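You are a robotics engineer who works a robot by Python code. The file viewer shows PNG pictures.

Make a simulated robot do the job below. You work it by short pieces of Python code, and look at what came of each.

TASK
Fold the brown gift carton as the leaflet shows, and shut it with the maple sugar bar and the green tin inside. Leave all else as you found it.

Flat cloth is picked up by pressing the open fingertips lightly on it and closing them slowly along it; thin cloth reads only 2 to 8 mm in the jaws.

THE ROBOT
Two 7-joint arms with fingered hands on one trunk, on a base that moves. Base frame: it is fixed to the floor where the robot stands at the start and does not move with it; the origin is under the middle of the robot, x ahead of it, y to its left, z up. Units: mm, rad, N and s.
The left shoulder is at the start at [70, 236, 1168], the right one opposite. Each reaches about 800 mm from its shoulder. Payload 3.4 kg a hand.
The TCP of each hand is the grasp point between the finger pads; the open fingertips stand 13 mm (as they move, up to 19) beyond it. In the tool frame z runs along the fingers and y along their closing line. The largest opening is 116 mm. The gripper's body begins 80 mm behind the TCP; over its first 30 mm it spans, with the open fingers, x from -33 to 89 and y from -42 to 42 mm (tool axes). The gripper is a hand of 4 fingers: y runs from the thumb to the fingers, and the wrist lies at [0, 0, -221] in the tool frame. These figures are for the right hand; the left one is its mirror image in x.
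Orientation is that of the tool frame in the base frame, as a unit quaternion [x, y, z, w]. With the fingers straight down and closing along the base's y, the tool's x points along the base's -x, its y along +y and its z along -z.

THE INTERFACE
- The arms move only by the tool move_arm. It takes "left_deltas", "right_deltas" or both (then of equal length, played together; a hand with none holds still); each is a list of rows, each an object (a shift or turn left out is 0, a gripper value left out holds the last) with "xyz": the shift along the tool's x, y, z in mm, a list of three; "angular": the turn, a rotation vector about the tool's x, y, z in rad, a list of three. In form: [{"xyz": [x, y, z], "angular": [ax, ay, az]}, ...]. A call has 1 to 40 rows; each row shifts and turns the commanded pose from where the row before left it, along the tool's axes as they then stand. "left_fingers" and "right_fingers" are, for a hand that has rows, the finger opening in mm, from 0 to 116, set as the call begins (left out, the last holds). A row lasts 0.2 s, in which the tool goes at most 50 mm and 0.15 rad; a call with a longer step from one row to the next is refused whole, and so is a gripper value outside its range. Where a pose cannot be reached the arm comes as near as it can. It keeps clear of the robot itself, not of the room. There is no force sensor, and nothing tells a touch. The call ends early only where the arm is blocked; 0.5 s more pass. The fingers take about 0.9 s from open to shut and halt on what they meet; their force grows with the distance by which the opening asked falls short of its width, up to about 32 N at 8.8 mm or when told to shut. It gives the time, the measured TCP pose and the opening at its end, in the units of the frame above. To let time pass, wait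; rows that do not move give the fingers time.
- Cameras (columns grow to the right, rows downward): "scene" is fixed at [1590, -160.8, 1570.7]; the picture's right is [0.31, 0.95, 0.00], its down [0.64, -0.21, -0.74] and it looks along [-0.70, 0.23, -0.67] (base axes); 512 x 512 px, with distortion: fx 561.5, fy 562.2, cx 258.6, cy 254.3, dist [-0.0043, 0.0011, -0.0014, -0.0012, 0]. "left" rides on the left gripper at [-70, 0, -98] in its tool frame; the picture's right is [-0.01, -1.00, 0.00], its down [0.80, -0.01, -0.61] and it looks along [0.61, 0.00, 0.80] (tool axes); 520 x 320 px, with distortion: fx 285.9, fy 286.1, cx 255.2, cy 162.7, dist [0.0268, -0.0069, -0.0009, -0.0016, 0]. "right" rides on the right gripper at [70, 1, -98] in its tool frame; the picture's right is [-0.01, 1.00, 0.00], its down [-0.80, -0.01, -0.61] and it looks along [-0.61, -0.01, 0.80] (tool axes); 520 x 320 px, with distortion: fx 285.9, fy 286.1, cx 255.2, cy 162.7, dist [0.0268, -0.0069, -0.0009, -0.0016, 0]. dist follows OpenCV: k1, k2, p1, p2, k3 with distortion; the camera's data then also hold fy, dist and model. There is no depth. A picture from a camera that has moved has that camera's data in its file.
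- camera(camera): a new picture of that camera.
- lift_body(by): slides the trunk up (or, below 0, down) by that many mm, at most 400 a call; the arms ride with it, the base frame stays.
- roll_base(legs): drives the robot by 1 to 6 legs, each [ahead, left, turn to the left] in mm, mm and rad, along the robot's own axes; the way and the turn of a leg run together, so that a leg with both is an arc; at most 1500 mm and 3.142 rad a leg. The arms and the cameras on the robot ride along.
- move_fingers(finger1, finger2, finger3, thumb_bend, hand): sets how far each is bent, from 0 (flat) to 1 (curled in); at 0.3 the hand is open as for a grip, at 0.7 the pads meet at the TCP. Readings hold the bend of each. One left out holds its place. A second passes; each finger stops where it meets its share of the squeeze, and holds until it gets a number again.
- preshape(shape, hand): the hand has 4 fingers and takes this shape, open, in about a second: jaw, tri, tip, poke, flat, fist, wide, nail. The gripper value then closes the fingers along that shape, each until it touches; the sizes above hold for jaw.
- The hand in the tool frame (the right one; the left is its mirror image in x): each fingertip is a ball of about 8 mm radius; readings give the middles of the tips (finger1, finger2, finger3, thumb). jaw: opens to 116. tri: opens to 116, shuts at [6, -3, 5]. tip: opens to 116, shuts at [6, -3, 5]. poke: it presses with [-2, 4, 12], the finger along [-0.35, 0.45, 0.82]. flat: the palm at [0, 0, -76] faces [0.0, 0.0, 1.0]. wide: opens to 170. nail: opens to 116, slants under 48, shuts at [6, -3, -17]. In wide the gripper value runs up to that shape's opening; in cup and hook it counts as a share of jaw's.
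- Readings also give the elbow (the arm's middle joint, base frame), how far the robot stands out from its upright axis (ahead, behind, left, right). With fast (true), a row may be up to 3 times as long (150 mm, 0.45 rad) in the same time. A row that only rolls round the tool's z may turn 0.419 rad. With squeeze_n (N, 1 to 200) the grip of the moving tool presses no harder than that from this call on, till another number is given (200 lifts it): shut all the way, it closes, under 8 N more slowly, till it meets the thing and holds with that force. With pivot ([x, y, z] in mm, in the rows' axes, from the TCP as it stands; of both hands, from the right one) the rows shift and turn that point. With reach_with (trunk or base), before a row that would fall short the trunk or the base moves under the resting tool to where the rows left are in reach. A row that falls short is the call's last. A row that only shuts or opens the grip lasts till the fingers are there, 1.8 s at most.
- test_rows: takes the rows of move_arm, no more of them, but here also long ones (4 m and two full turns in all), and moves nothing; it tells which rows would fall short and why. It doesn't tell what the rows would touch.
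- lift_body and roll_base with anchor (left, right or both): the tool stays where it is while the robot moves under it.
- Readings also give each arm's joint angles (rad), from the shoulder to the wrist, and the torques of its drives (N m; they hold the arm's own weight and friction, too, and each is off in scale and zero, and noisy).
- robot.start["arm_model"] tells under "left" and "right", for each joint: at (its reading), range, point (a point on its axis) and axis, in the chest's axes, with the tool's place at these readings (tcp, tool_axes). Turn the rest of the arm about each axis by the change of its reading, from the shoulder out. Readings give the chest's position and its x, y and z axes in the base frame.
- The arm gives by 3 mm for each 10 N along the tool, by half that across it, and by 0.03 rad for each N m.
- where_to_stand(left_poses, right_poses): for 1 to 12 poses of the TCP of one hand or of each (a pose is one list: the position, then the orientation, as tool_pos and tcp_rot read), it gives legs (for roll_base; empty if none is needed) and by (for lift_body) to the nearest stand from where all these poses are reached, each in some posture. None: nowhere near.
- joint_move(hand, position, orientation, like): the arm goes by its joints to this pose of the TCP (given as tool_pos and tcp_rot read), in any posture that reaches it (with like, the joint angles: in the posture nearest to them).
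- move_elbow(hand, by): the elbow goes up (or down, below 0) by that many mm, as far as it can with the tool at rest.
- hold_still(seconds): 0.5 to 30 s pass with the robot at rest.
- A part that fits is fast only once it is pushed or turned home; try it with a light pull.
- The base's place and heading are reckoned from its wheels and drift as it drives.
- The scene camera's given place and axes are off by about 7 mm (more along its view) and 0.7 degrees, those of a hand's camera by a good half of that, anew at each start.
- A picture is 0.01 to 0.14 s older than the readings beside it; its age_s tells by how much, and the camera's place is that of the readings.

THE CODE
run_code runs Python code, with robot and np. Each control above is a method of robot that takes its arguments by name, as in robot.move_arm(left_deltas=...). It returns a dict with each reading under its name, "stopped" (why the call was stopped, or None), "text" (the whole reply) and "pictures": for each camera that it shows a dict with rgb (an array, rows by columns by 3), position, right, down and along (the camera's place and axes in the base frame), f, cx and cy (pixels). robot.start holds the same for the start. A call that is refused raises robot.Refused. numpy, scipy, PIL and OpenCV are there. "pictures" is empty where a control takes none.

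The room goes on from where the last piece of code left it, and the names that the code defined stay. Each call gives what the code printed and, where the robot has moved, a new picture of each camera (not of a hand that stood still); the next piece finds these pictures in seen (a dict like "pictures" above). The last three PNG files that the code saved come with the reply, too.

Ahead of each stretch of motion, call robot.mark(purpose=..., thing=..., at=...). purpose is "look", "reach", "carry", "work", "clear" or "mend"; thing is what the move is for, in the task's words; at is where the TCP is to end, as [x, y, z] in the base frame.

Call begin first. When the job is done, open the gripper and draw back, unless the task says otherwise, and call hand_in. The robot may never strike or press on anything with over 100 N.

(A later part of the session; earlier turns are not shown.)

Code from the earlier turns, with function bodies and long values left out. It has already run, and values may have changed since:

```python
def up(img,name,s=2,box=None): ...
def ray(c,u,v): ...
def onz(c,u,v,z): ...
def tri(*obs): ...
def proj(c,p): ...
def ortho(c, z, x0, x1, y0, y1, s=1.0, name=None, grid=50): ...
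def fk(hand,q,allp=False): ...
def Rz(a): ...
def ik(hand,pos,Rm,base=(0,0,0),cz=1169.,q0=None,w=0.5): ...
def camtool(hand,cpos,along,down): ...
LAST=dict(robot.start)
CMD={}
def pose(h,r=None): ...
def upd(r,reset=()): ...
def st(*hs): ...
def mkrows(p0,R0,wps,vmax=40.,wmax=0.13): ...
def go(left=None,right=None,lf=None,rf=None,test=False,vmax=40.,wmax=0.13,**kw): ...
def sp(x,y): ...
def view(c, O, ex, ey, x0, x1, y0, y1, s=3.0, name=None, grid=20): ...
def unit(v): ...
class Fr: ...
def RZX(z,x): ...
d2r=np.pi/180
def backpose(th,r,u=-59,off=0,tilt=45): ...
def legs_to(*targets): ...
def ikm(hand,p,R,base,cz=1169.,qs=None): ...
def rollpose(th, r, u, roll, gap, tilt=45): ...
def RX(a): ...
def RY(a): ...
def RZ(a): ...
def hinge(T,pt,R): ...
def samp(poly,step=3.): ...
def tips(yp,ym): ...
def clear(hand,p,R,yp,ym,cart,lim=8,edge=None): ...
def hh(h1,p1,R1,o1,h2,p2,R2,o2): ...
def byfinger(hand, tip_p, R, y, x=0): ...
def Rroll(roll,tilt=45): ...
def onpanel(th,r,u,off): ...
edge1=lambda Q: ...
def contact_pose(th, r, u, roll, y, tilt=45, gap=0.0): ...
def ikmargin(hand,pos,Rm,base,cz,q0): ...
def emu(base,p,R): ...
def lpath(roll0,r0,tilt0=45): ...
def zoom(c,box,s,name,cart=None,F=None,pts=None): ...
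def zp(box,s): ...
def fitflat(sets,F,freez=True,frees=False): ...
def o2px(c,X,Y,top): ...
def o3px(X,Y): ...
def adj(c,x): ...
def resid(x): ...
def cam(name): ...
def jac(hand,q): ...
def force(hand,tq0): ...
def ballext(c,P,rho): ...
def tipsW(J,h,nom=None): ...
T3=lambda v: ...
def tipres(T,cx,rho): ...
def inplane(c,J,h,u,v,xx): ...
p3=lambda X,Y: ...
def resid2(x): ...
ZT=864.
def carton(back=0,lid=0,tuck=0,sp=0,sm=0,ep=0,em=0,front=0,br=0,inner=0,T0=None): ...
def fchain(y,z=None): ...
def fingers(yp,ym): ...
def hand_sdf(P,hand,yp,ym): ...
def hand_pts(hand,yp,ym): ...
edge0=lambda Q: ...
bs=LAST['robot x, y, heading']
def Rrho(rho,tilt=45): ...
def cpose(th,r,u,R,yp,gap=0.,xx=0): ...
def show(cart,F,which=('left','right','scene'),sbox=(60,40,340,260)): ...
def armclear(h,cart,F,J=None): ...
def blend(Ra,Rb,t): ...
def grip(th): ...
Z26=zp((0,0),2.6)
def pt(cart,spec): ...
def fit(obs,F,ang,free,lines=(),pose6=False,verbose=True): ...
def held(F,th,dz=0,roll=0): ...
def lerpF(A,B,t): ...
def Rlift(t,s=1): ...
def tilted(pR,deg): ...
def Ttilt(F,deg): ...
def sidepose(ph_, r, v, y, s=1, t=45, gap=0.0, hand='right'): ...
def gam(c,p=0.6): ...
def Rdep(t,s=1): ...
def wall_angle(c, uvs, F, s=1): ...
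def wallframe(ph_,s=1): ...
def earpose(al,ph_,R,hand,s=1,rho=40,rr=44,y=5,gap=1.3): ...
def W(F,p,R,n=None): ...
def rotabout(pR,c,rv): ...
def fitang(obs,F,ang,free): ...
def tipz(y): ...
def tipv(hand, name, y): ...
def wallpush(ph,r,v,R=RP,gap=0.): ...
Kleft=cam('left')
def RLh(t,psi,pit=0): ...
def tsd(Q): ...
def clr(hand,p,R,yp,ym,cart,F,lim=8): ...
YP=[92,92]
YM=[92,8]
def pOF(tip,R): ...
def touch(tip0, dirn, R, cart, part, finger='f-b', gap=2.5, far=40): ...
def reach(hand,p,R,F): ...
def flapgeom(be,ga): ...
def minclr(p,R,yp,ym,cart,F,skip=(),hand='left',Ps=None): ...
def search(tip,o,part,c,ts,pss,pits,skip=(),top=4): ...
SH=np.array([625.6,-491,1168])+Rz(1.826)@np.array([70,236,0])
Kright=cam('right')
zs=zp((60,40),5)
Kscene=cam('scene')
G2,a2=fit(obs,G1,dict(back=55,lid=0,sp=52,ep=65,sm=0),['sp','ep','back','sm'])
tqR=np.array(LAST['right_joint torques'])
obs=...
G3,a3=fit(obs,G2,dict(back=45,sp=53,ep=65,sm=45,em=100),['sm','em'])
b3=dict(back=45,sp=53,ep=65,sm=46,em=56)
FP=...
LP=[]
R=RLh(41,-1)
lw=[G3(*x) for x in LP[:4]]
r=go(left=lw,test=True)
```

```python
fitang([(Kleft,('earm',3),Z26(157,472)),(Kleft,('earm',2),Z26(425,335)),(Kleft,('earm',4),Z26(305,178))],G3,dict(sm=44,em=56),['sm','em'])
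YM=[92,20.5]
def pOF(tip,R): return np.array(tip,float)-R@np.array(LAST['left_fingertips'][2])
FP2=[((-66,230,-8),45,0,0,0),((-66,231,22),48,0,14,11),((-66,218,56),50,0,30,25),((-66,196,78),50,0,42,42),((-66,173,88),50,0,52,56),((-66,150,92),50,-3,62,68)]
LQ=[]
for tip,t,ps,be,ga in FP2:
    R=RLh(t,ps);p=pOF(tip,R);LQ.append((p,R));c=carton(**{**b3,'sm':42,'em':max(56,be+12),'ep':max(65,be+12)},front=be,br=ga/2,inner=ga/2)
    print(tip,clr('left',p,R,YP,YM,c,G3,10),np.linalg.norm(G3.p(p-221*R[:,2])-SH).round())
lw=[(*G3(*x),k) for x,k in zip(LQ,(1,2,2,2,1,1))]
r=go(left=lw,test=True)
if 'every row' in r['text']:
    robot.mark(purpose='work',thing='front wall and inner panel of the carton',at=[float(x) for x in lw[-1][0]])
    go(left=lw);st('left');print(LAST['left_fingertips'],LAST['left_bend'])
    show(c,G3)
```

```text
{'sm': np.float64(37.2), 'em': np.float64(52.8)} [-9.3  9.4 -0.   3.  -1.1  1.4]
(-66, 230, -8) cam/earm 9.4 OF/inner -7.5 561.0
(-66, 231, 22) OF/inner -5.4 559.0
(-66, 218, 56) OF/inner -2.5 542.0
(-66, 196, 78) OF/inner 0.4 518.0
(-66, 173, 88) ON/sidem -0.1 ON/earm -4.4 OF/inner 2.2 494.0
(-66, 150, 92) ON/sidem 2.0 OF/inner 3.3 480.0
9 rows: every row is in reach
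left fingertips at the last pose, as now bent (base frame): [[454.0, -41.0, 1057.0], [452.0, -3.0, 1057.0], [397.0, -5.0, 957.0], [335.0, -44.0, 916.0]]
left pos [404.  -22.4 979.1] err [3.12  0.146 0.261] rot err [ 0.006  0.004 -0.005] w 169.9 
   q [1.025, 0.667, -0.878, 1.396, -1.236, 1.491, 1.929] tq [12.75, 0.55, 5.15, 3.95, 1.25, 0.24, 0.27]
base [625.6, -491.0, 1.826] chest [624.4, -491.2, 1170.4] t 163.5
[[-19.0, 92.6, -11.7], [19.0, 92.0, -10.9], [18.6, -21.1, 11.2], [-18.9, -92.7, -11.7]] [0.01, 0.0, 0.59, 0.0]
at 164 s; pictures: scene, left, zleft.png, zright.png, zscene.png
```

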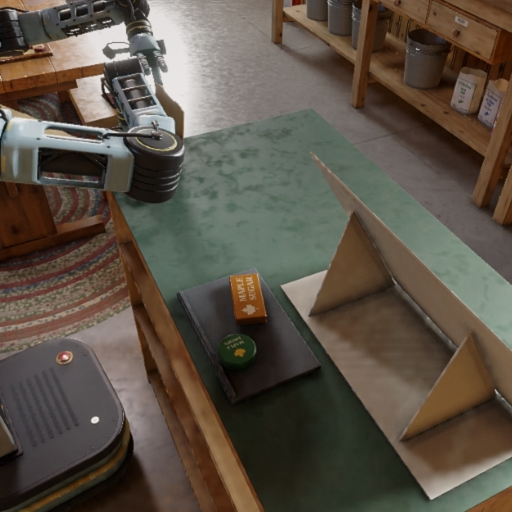

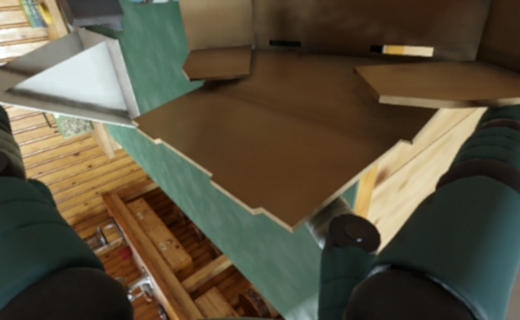

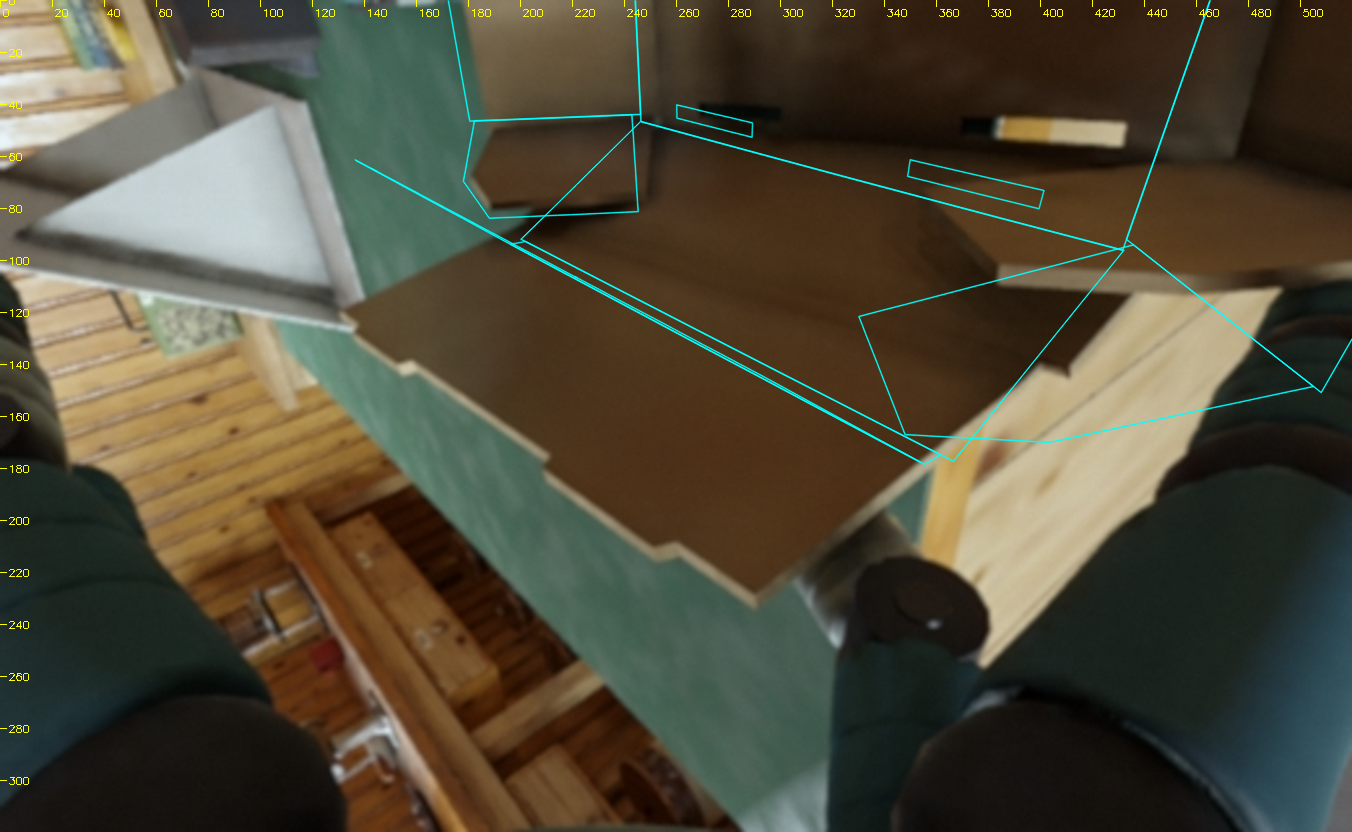

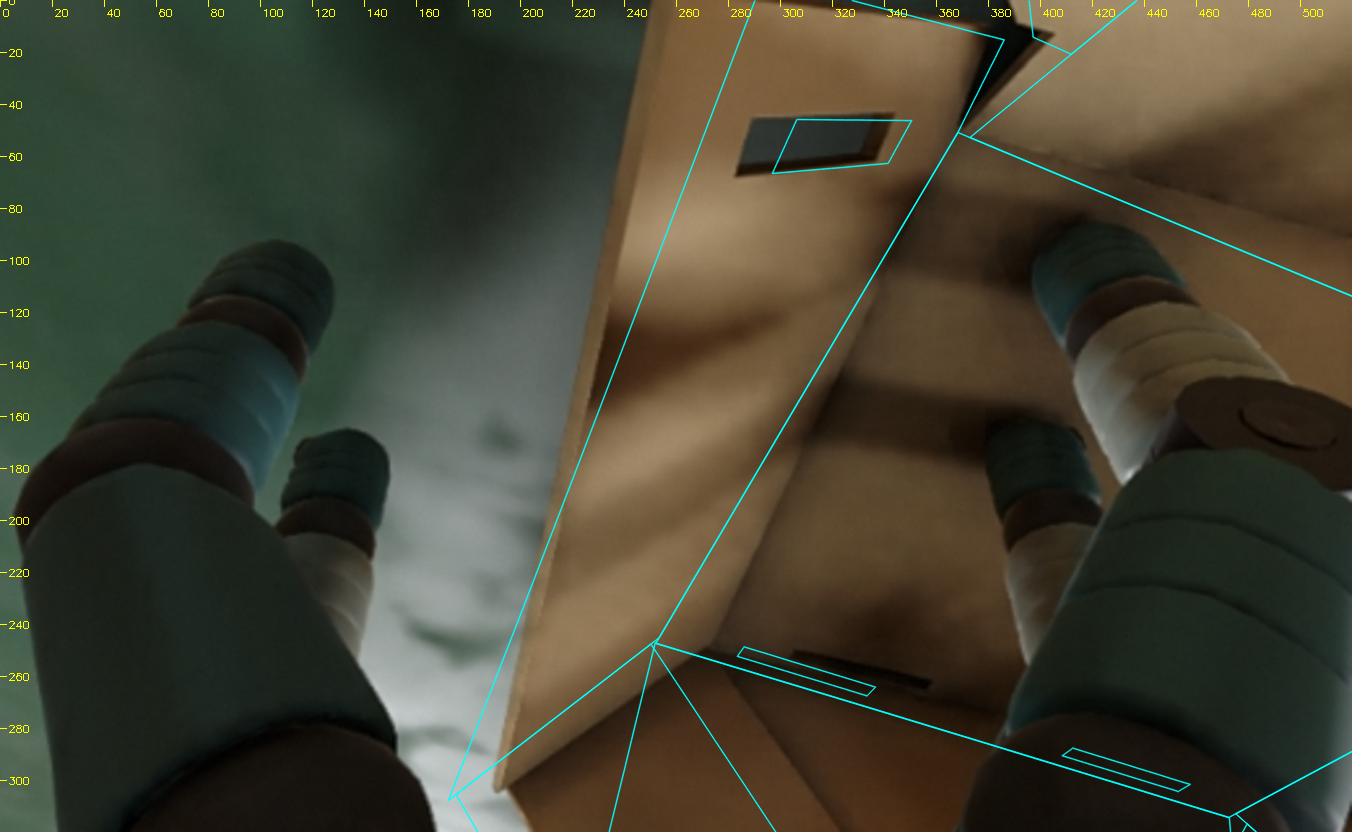

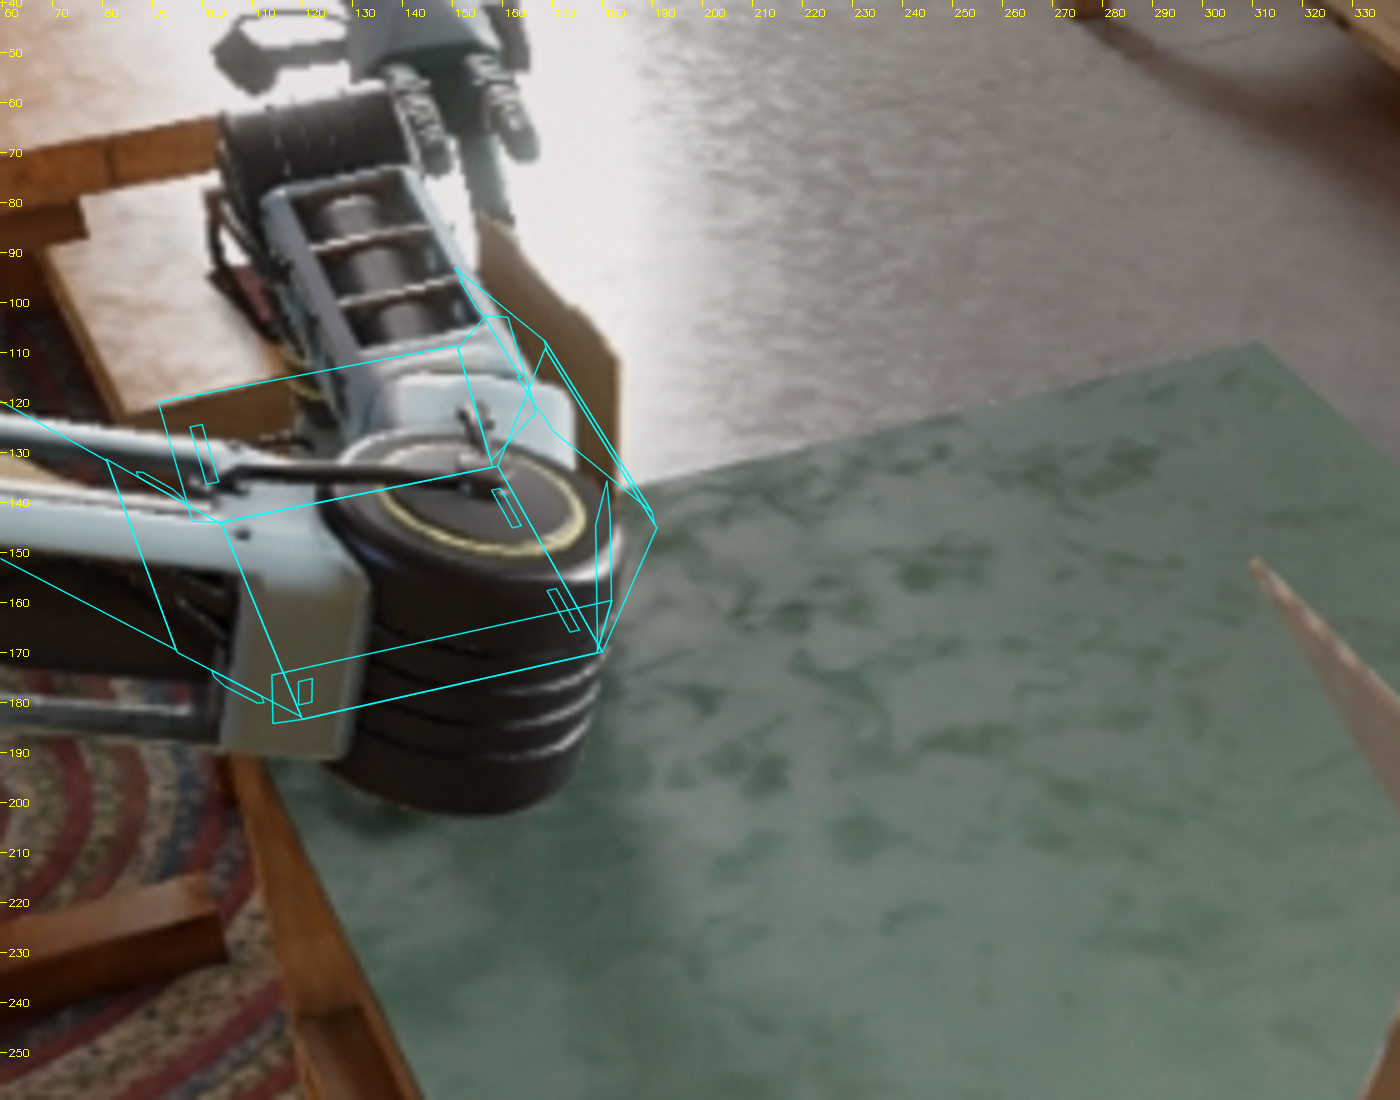

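```python
obs=[(Kleft,('fslot1',1,2),Z26(700,110)),(Kleft,('fslot1',0,3),Z26(780,113)),(Kleft,('fslot-1',0,3),Z26(961,124)),(Kleft,('fslot-1',1,2),Z26(1126,134)),
(Kleft,('inner',2),Z26(345,315)),(Kleft,('inner',11),Z26(757,594)),(Kleft,('front',3),Z26(1066,366)),(Kleft,('earm',3),Z26(998,264)),(Kleft,('earm',4),Z26(920,176)),(Kleft,('earm',0),Z26(1240,158)),
(Kright,('slotp',1),Z26(752,118)),(Kright,('slotp',0),Z26(894,113)),(Kright,('slotp',3),Z26(877,160)),(Kright,('slotp',2),Z26(735,177)),(Kright,('back',1),Z26(962,133)),(Kright,('tab1',0),Z26(1055,33)),(Kright,('fslot1',1,2),Z26(793,653)),(Kright,('fslot1',0,3),Z26(930,686)),(Kright,('sidep',3),Z26(505,787)),
(Kscene,('inner',2),zs(620,358)),(Kscene,('inner',11),zs(479,213))]
G,a,T=fit(obs,G3,dict(back=45,sp=50,ep=85,sm=42,em=80,front=70,br=10,inner=10),['back','sp','sm','em','front','br','inner'],pose6=True)
cc=carton(**a,T0=T);print(cc['floor'].round(1))
zoom(gam(Kleft),(0,0,520,320),2.6,'z1.png',cc,G)
p,R=pose('left');print(G.inv(p),clr('left',G.inv(p),G.R.T@R,YP,YM,cc,G));print([G.inv(t).round(1) for t in tipsW(LAST,'right')],[G.inv(t).round(1) for t in tipsW(LAST,'left')]);st('right');print(force('right',tqR),LAST['right_fingertips'])
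```

```text
O [ 475.511 -156.816  864.   ] deg 11.05 {'back': 42.1, 'sp': 47.6, 'ep': 85.0, 'sm': 43.2, 'em': 91.0, 'front': 73.1, 'br': 6.2, 'inner': -0.0} [ 0.599  0.041 -2.235] res [ 1.8 -1.   2.5 -0.2  1.2 -0.3 -1.1 -0.7  3.8  0.6  0.5 -1.8 -3.8 -0.4 -0.1 -1.7  0.5  3.4  0.4  2.2 -0.1  0.7 -0.8  1.4 -1.1 -0.1  0.4 -1.8  2.1
 -1.1  0.6  0.1  0.4  1.2  0.2  0.8 -1.8  2.9  0.1  0.1  0.7 -0.7]
[[-85.8  -0.   -2.2]
 [ 85.8   0.   -2.3]
 [ 85.8 133.5  -0.9]
 [-85.8 133.5  -0.8]]
[-44.424 145.63  115.1  ] ON/earm 0.2 OF/inner 0.2
[array([61.4, 12.8,  5.5]), array([48.9, 49.2,  5.8]), array([171.9,  81.9,  15.6]), array([180.5,  45.1,  15.7])] [array([  2.6, 118.1, 193.2]), array([  9. , 155.6, 192.5]), array([-46.4, 165. ,  91.9]), array([-115.3,  138.6,   51.8])]
right pos [581.  -88.5 879.1] err [ 0.444 -0.872  4.632] rot err [-0.013  0.026  0.013] w 107.6 
   q [1.26, 0.463, -1.471, 1.873, -1.881, 1.698, 2.763] tq [9.45, 1.28, 1.9, -1.37, -1.24, 0.56, 0.21]
base [625.6, -491.0, 1.826] chest [624.4, -491.2, 1170.4] t 163.5
[-1.65  -5.12  11.109] [[18.9, 62.7, 4.0], [-19.5, 65.5, 3.4], [-19.9, -62.2, 5.1], [17.9, -61.1, 4.9]]
at 164 s; pictures: z1.png
```

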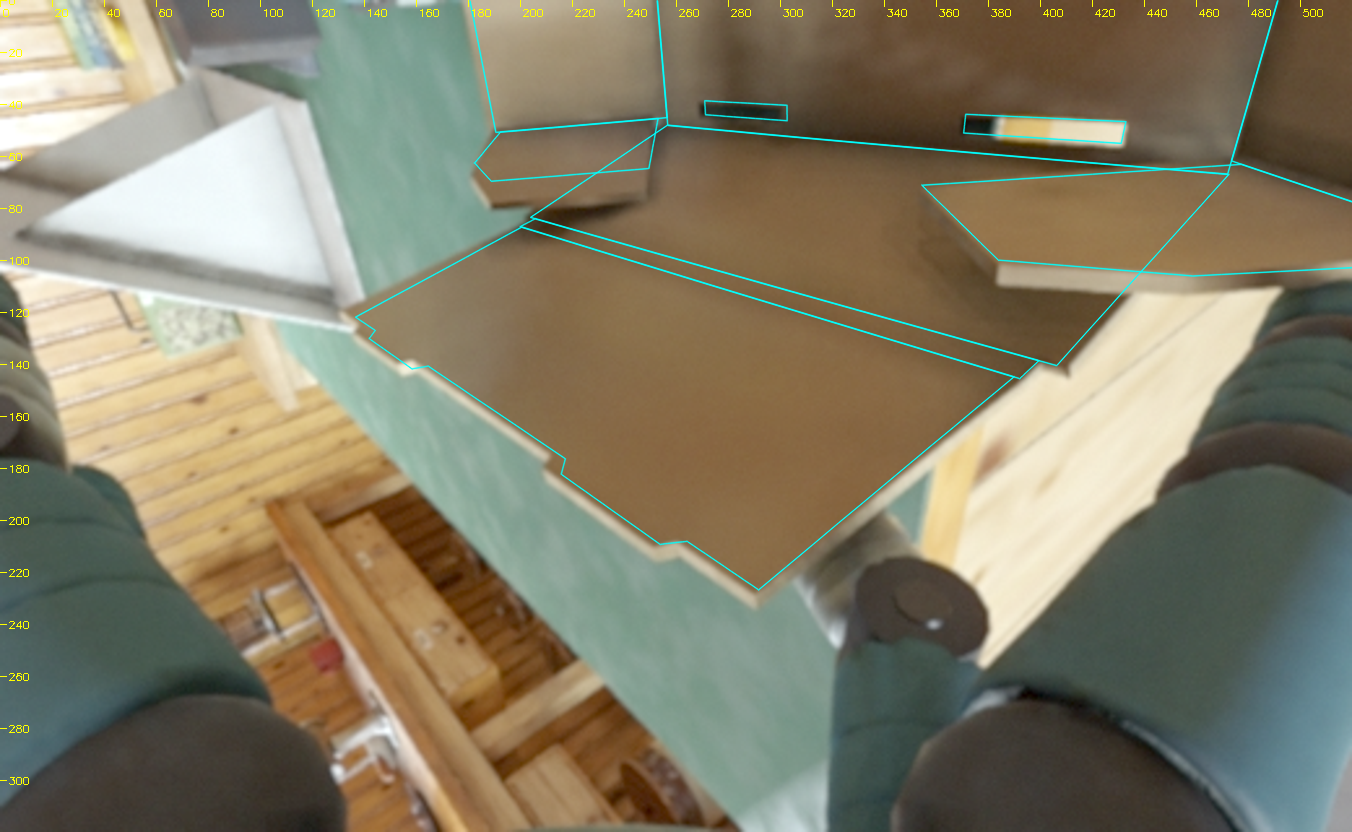

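```python
G4=Fr([475.5,-156,ZT],10.5*d2r)
def pTip(tip,R,i): return np.array(tip,float)-R@np.array(LAST['left_fingertips'][i])
pc=G4.inv(CMD['left'][0]);Rc=G4.R.T@CMD['left'][1];print(pc)
Rb=RLh(40,0)
def backtip(th,r=73,gap=10.5,u=-66): a=th*d2r;return np.array([u,-r*np.cos(a)-gap*np.sin(a),r*np.sin(a)-gap*np.cos(a)])
BP=[(pc+[-22,30,-8],Rc),(pc+[-75,45,-10],Rc),(pTip((-150,110,150),Rb,1),Rb),(pTip((-135,-40,85),Rb,1),Rb),(pTip(backtip(42,gap=20,u=-112),Rb,1),Rb),(pTip(backtip(42,gap=18),Rb,1),Rb)]
c4=carton(back=42,sp=50,ep=65,sm=43,em=53,front=42,br=3)
prev=(pc,Rc)
for i,(p,R) in enumerate(BP):
    print(i,p.round(0),[s for s in (clr('left',prev[0]+(p-prev[0])*t,blend(prev[1],R,t),YP,YM,c4,G4,10) for t in(0.25,0.5,0.75,1)) if s]);prev=(p,R)
BQ=[(pTip(backtip(th),Rb,1),Rb) for th in(55,70,82,92)]
for th,(p,R) in zip((55,70,82,92),BQ): print(th,p.round(0),clr('left',p,R,YP,YM,carton(back=th,sp=50,ep=65,sm=43,em=53,front=42),G4,12))
go(left=[G4(*x) for x in BP+BQ],test=True);print(ikm('left',*G4(*BP[-1]),bs))
```

```text
[-49.051 144.818 114.839]
0 [-71. 175. 107.] ['ON/sidem 8.1 ON/earm -3.7', 'ON/earm 5.7']
1 [-124.  190.  105.] []
2 [-213.   91.   83.] []
3 [-198.  -59.   18.] []
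4 [-175.  -87.  -34.] []
5 [-129.  -85.  -32.] ['IF/lid 9.1', 'IF/lid 6.2']
55 [-129.  -69.  -14.] IF/back 6.7 IF/lid -0.5
70 [-129.  -54.   -2.] IF/back 6.7 IF/lid 0.4
82 [-129.  -40.    3.] IF/back 6.8 IF/lid 1.2
92 [-129.  -27.    6.] IF/back 6.8 IF/lid 1.9
20 rows: every row is in reach
left fingertips at the last pose, as now bent (base frame): [[420.0, -215.0, 937.0], [413.0, -177.0, 937.0], [341.0, -190.0, 847.0], [283.0, -241.0, 819.0]]
(array([ 0.656,  1.567, -1.29 ,  2.261, -1.234,  0.752,  1.81 ]), np.float64(0.0032300771825277564), np.float64(0.25208366627549506))
at 164 s; pictures: scene
```

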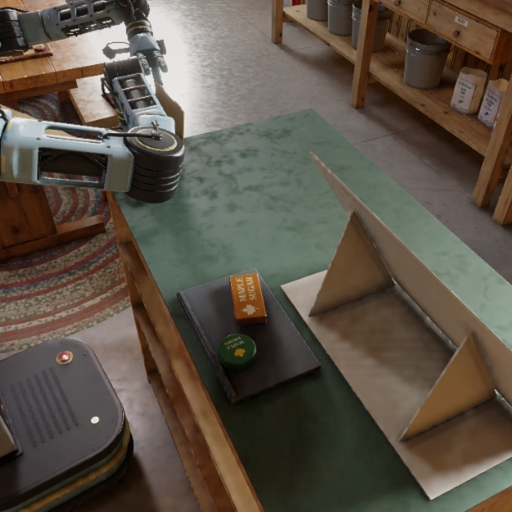

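```python
BP[0]=(pc+[-32,26,-6],Rc)
robot.mark(purpose='reach',thing='carton back wall',at=[float(x) for x in G4.p(BP[-1][0])])
pr,Rr=CMD['right']
go(left=[G4(*x) for x in BP],right=[(pr+[0,0,-1.5],Rr,2)])
Kright=cam('right');zoom(Kright,(0,0,520,320),2.6,'z1.png',c4,G4)
robot.mark(purpose='work',thing='carton back wall',at=[float(x) for x in G4.p(BQ[-1][0])])
go(left=[(*G4(*x),1) for x in BQ]);st();print(force('right',tqR),LAST['left_fingertips'],LAST['right_fingertips'])
show(carton(back=90,sp=50,ep=65,sm=43,em=53,front=42,br=3),G4,('right','scene'))
```

```text
left pos [ 353.9 -207.3  870.9] err [ 0.791 -1.211  1.064] rot err [-0.002 -0.002 -0.008] w 168.9 
   q [0.454, 1.405, -0.84, 2.138, -1.236, 0.995, 1.925] tq [5.67, 6.13, 5.86, 2.77, 0.49, -0.46, 0.21]
right pos [577.9 -88.2 879.7] err [-2.656 -0.572  6.732] rot err [-0.014  0.031  0.012] w 107.5 
   q [1.262, 0.461, -1.464, 1.866, -1.876, 1.696, 2.758] tq [7.8, 0.97, 0.48, -0.7, -0.93, 0.47, 0.16]
base [625.6, -491.0, 1.826] chest [623.5, -494.3, 1169.2] t 169.7
[-1.495 -3.469 14.597] [[-19.0, 92.6, -11.7], [19.3, 90.9, -11.2], [18.7, -19.6, 11.4], [-19.6, -92.1, -11.3]] [[19.4, 62.0, 4.6], [-19.9, 61.5, 5.1], [-19.9, -62.2, 5.1], [17.9, -61.1, 4.9]]
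at 170 s; pictures: scene, left, z1.png, zright.png, zscene.png
```

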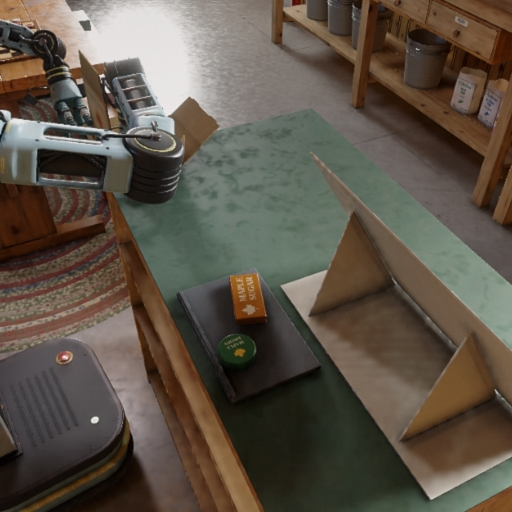

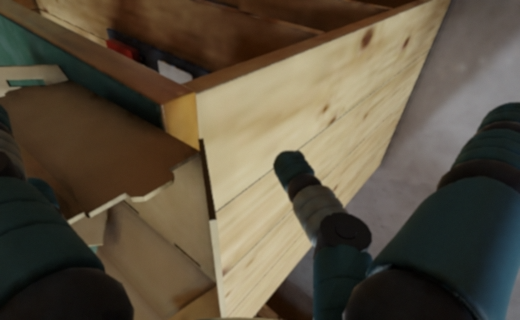

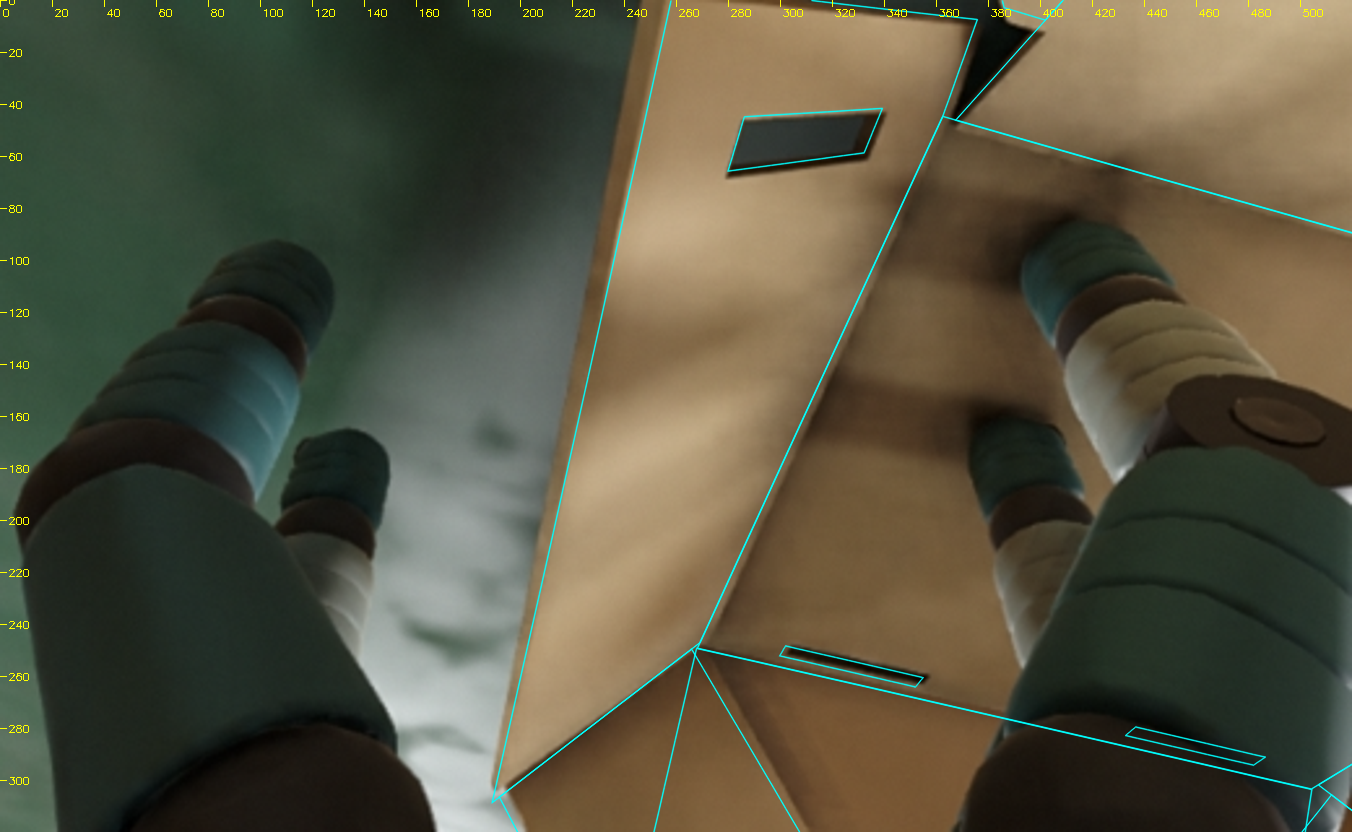

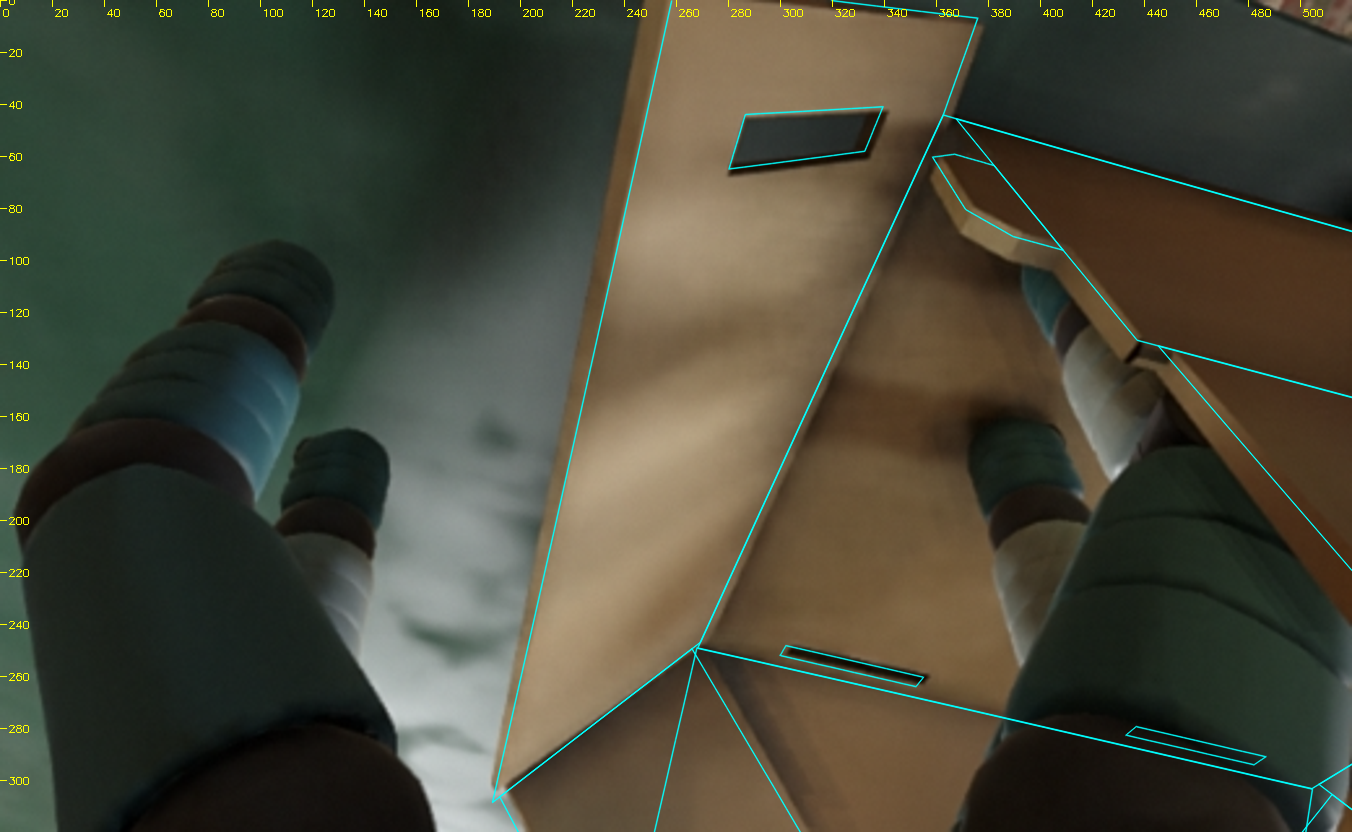

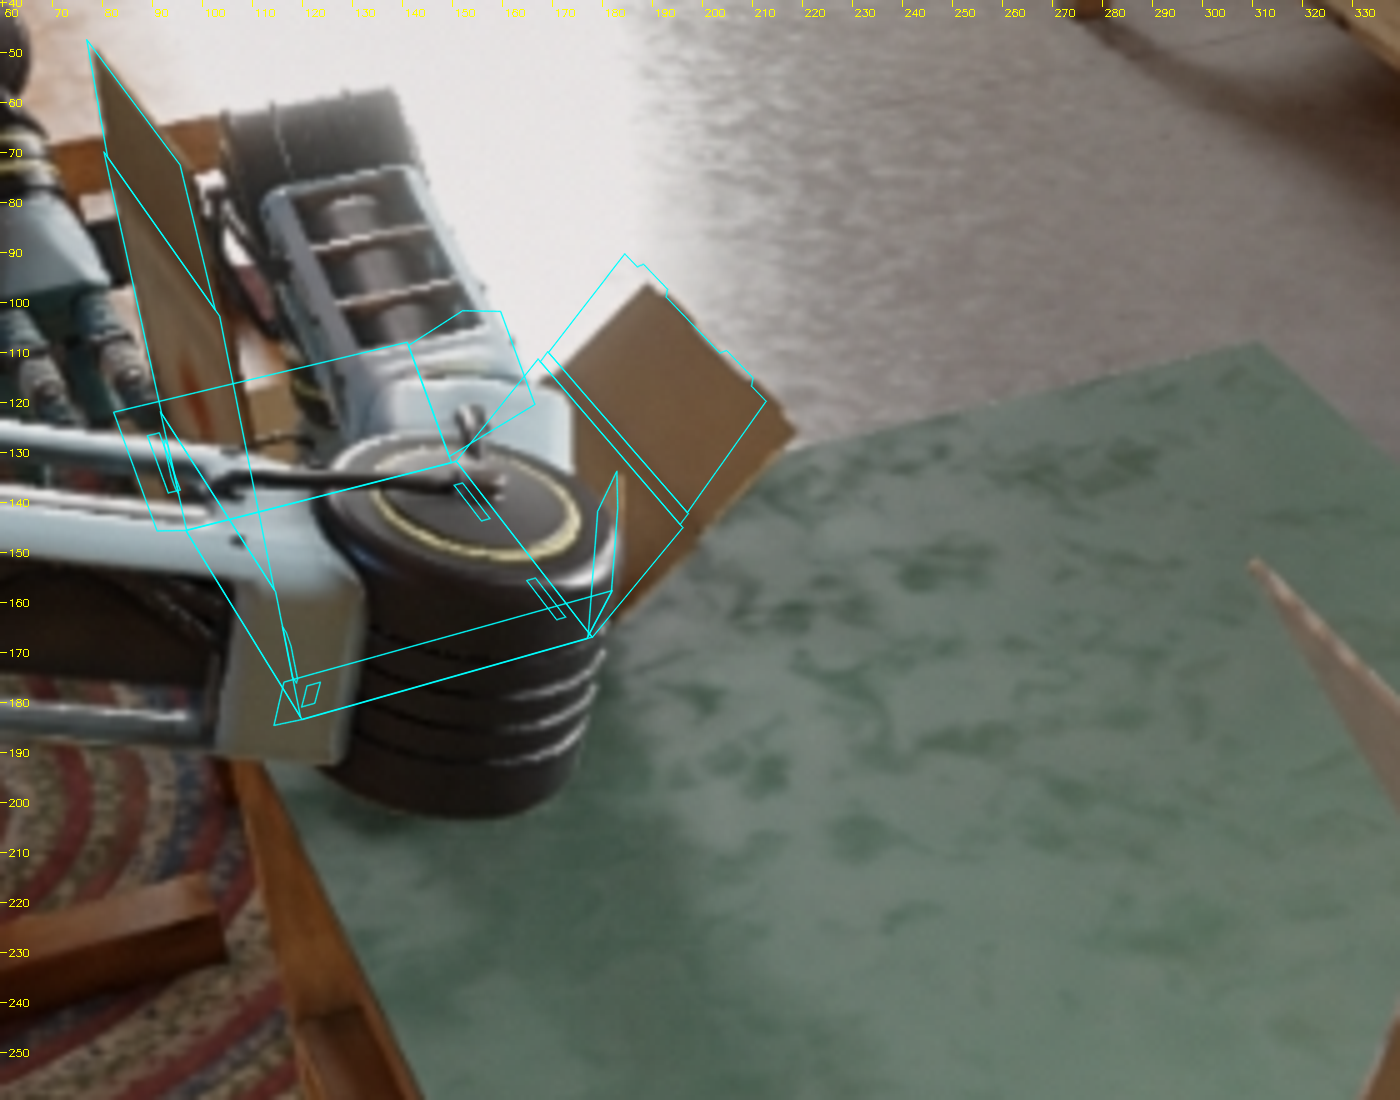

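```python
obs=[(Kright,('slotp',1),Z26(745,118)),(Kright,('slotp',0),Z26(887,111)),(Kright,('slotp',3),Z26(869,158)),(Kright,('slotp',2),Z26(727,177)),(Kright,('sidep',1),Z26(983,25)),(Kright,('fslot1',1,2),Z26(783,650)),(Kright,('fslot1',0,3),Z26(925,682)),(Kright,('sidep',3),Z26(500,787)),
(Kright,('tab1',2),Z26(930,176)),(Kright,('tab1',3),Z26(961,231)),(Kright,('tab1',4),Z26(1010,262)),(Kright,('tab1',5),Z26(1057,272)),(Kright,('back',2),Z26(1127,361)),
(Kscene,('inner',2),zs(797,430)),(Kscene,('inner',11),zs(647,285)),(Kscene,('front',3),zs(541,381))]
G5,a5=fit(obs,G4,dict(back=91,sp=50,ep=65,sm=43,em=53,front=36,br=3),['back','sp','front','br'])
G,a,T=fit(obs,G4,dict(back=91,sp=50,ep=65,sm=43,em=53,front=36,br=3),['back','sp','front','br'],pose6=True)
cc=carton(**a5);print('tab inner face v',cc['tab1'][:,1].round(1))
print([G5.inv(t).round(1) for t in tipsW(LAST,'right')])
p,R=pose('right');p=G5.inv(p);R=G5.R.T@R
for y in (-62,-45,-30,-15,-8,0,5,9,14,20): print(y,(p+R@tipv('right','OF',-y)).round(1),(p+R@tipv('right','ON',-y)).round(1))
```

```text
O [ 474.587 -156.14   864.   ] deg 10.87 {'back': 92.0, 'sp': 48.8, 'ep': 65.0, 'sm': 43.0, 'em': 53.0, 'front': 28.8, 'br': 8.1}  res [-0.4  0.9 -1.   0.5 -0.9 -0.6  0.4 -1.1 -1.  -0.3  2.1  1.   0.1  0.6 -1.3  5.1  1.4 -1.9  1.  -0.3 -0.1 -1.2  0.8 -0.  -0.5  3.6 -0.1 -0.3  1.2
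 -0.6  2.6 -1.1]
O [ 473.89  -155.784  864.   ] deg 10.78 {'back': 91.7, 'sp': 48.1, 'ep': 65.0, 'sm': 43.0, 'em': 53.0, 'front': 31.4, 'br': 4.8} [-0.261  0.109 -0.966] res [-0.4  1.2 -0.8  1.  -0.7 -0.4  0.5 -1.3 -0.6  0.7  2.4 -0.7 -0.1 -1.1 -0.6  1.1  1.9 -1.7  1.4 -0.4 -0.1 -1.5  0.5 -0.3 -1.4  2.5 -0.3 -0.1  1.1
 -0.6  2.2 -1.5]
tab inner face v [0.7 0.7 0.9 1.4 1.6 1.6]
[array([59.9, 12.8,  5.9]), array([50.4, 50.9,  5.5]), array([169.5,  82.4,  15.9]), array([178.1,  45.6,  15.9])]
-62 [169.6  81.5  15.8] [179.3  44.8  15.8]
-45 [153.4  77.2  12.3] [163.1  40.5  12.3]
-30 [139.   73.4  10. ] [148.7  36.7   9.9]
-15 [124.5  69.6   9.7] [134.2  32.8   9.7]
-8 [117.6  67.8  11. ] [127.3  31.   10.9]
0 [109.5  65.6  14.8] [119.2  28.9  14.8]
5 [104.3  64.2  19.1] [114.   27.5  19. ]
9 [100.1  63.1  23.3] [109.8  26.4  23.3]
14 [94.9 61.7 27.5] [104.6  25.   27.5]
20 [89.1 60.2 27. ] [98.8 23.5 26.9]
at 170 s; pictures: none, as the robot has not moved
```

```python
robot.mark(purpose='work',thing='carton right side wall',at=[float(x) for x in CMD['right'][0]])
pl,Rl=CMD['left'];go(left=[(pl+2.5*G5.R[:,1],Rl,1)])
upd(robot.move_fingers(finger3=0.81,thumb_bend=0.86,hand='right'));print(LAST['right_fingertips'],LAST['right_bend'])
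upd(robot.hold_still(seconds=0.7));print(LAST['right_fingertips'],LAST['right_bend'])
print([G5.inv(t).round(1) for t in tipsW(LAST,'right')],force('right',tqR))
show(carton(**{**a5,'sp':80,'back':93.5}),G5,('right',))
```

```text
[[19.5, 62.8, 2.7], [-18.6, 63.4, 4.2], [-19.0, -2.4, -1.1], [19.4, 18.4, -10.8]] [0.32, 0.32, 0.74, 0.85]
[[19.5, 62.8, 2.7], [-18.6, 63.4, 4.2], [-19.0, 10.9, -10.3], [17.5, 8.5, -7.3]] [0.32, 0.32, 0.82, 0.86]
[array([59.5, 12.2,  6.7]), array([49.5, 48.9,  5.2]), array([98.9, 62.1, 24. ]), array([110.6,  27.5,  21.2])] [ 0.296 -2.466 13.822]
at 173 s; pictures: scene, right, zright.png
```

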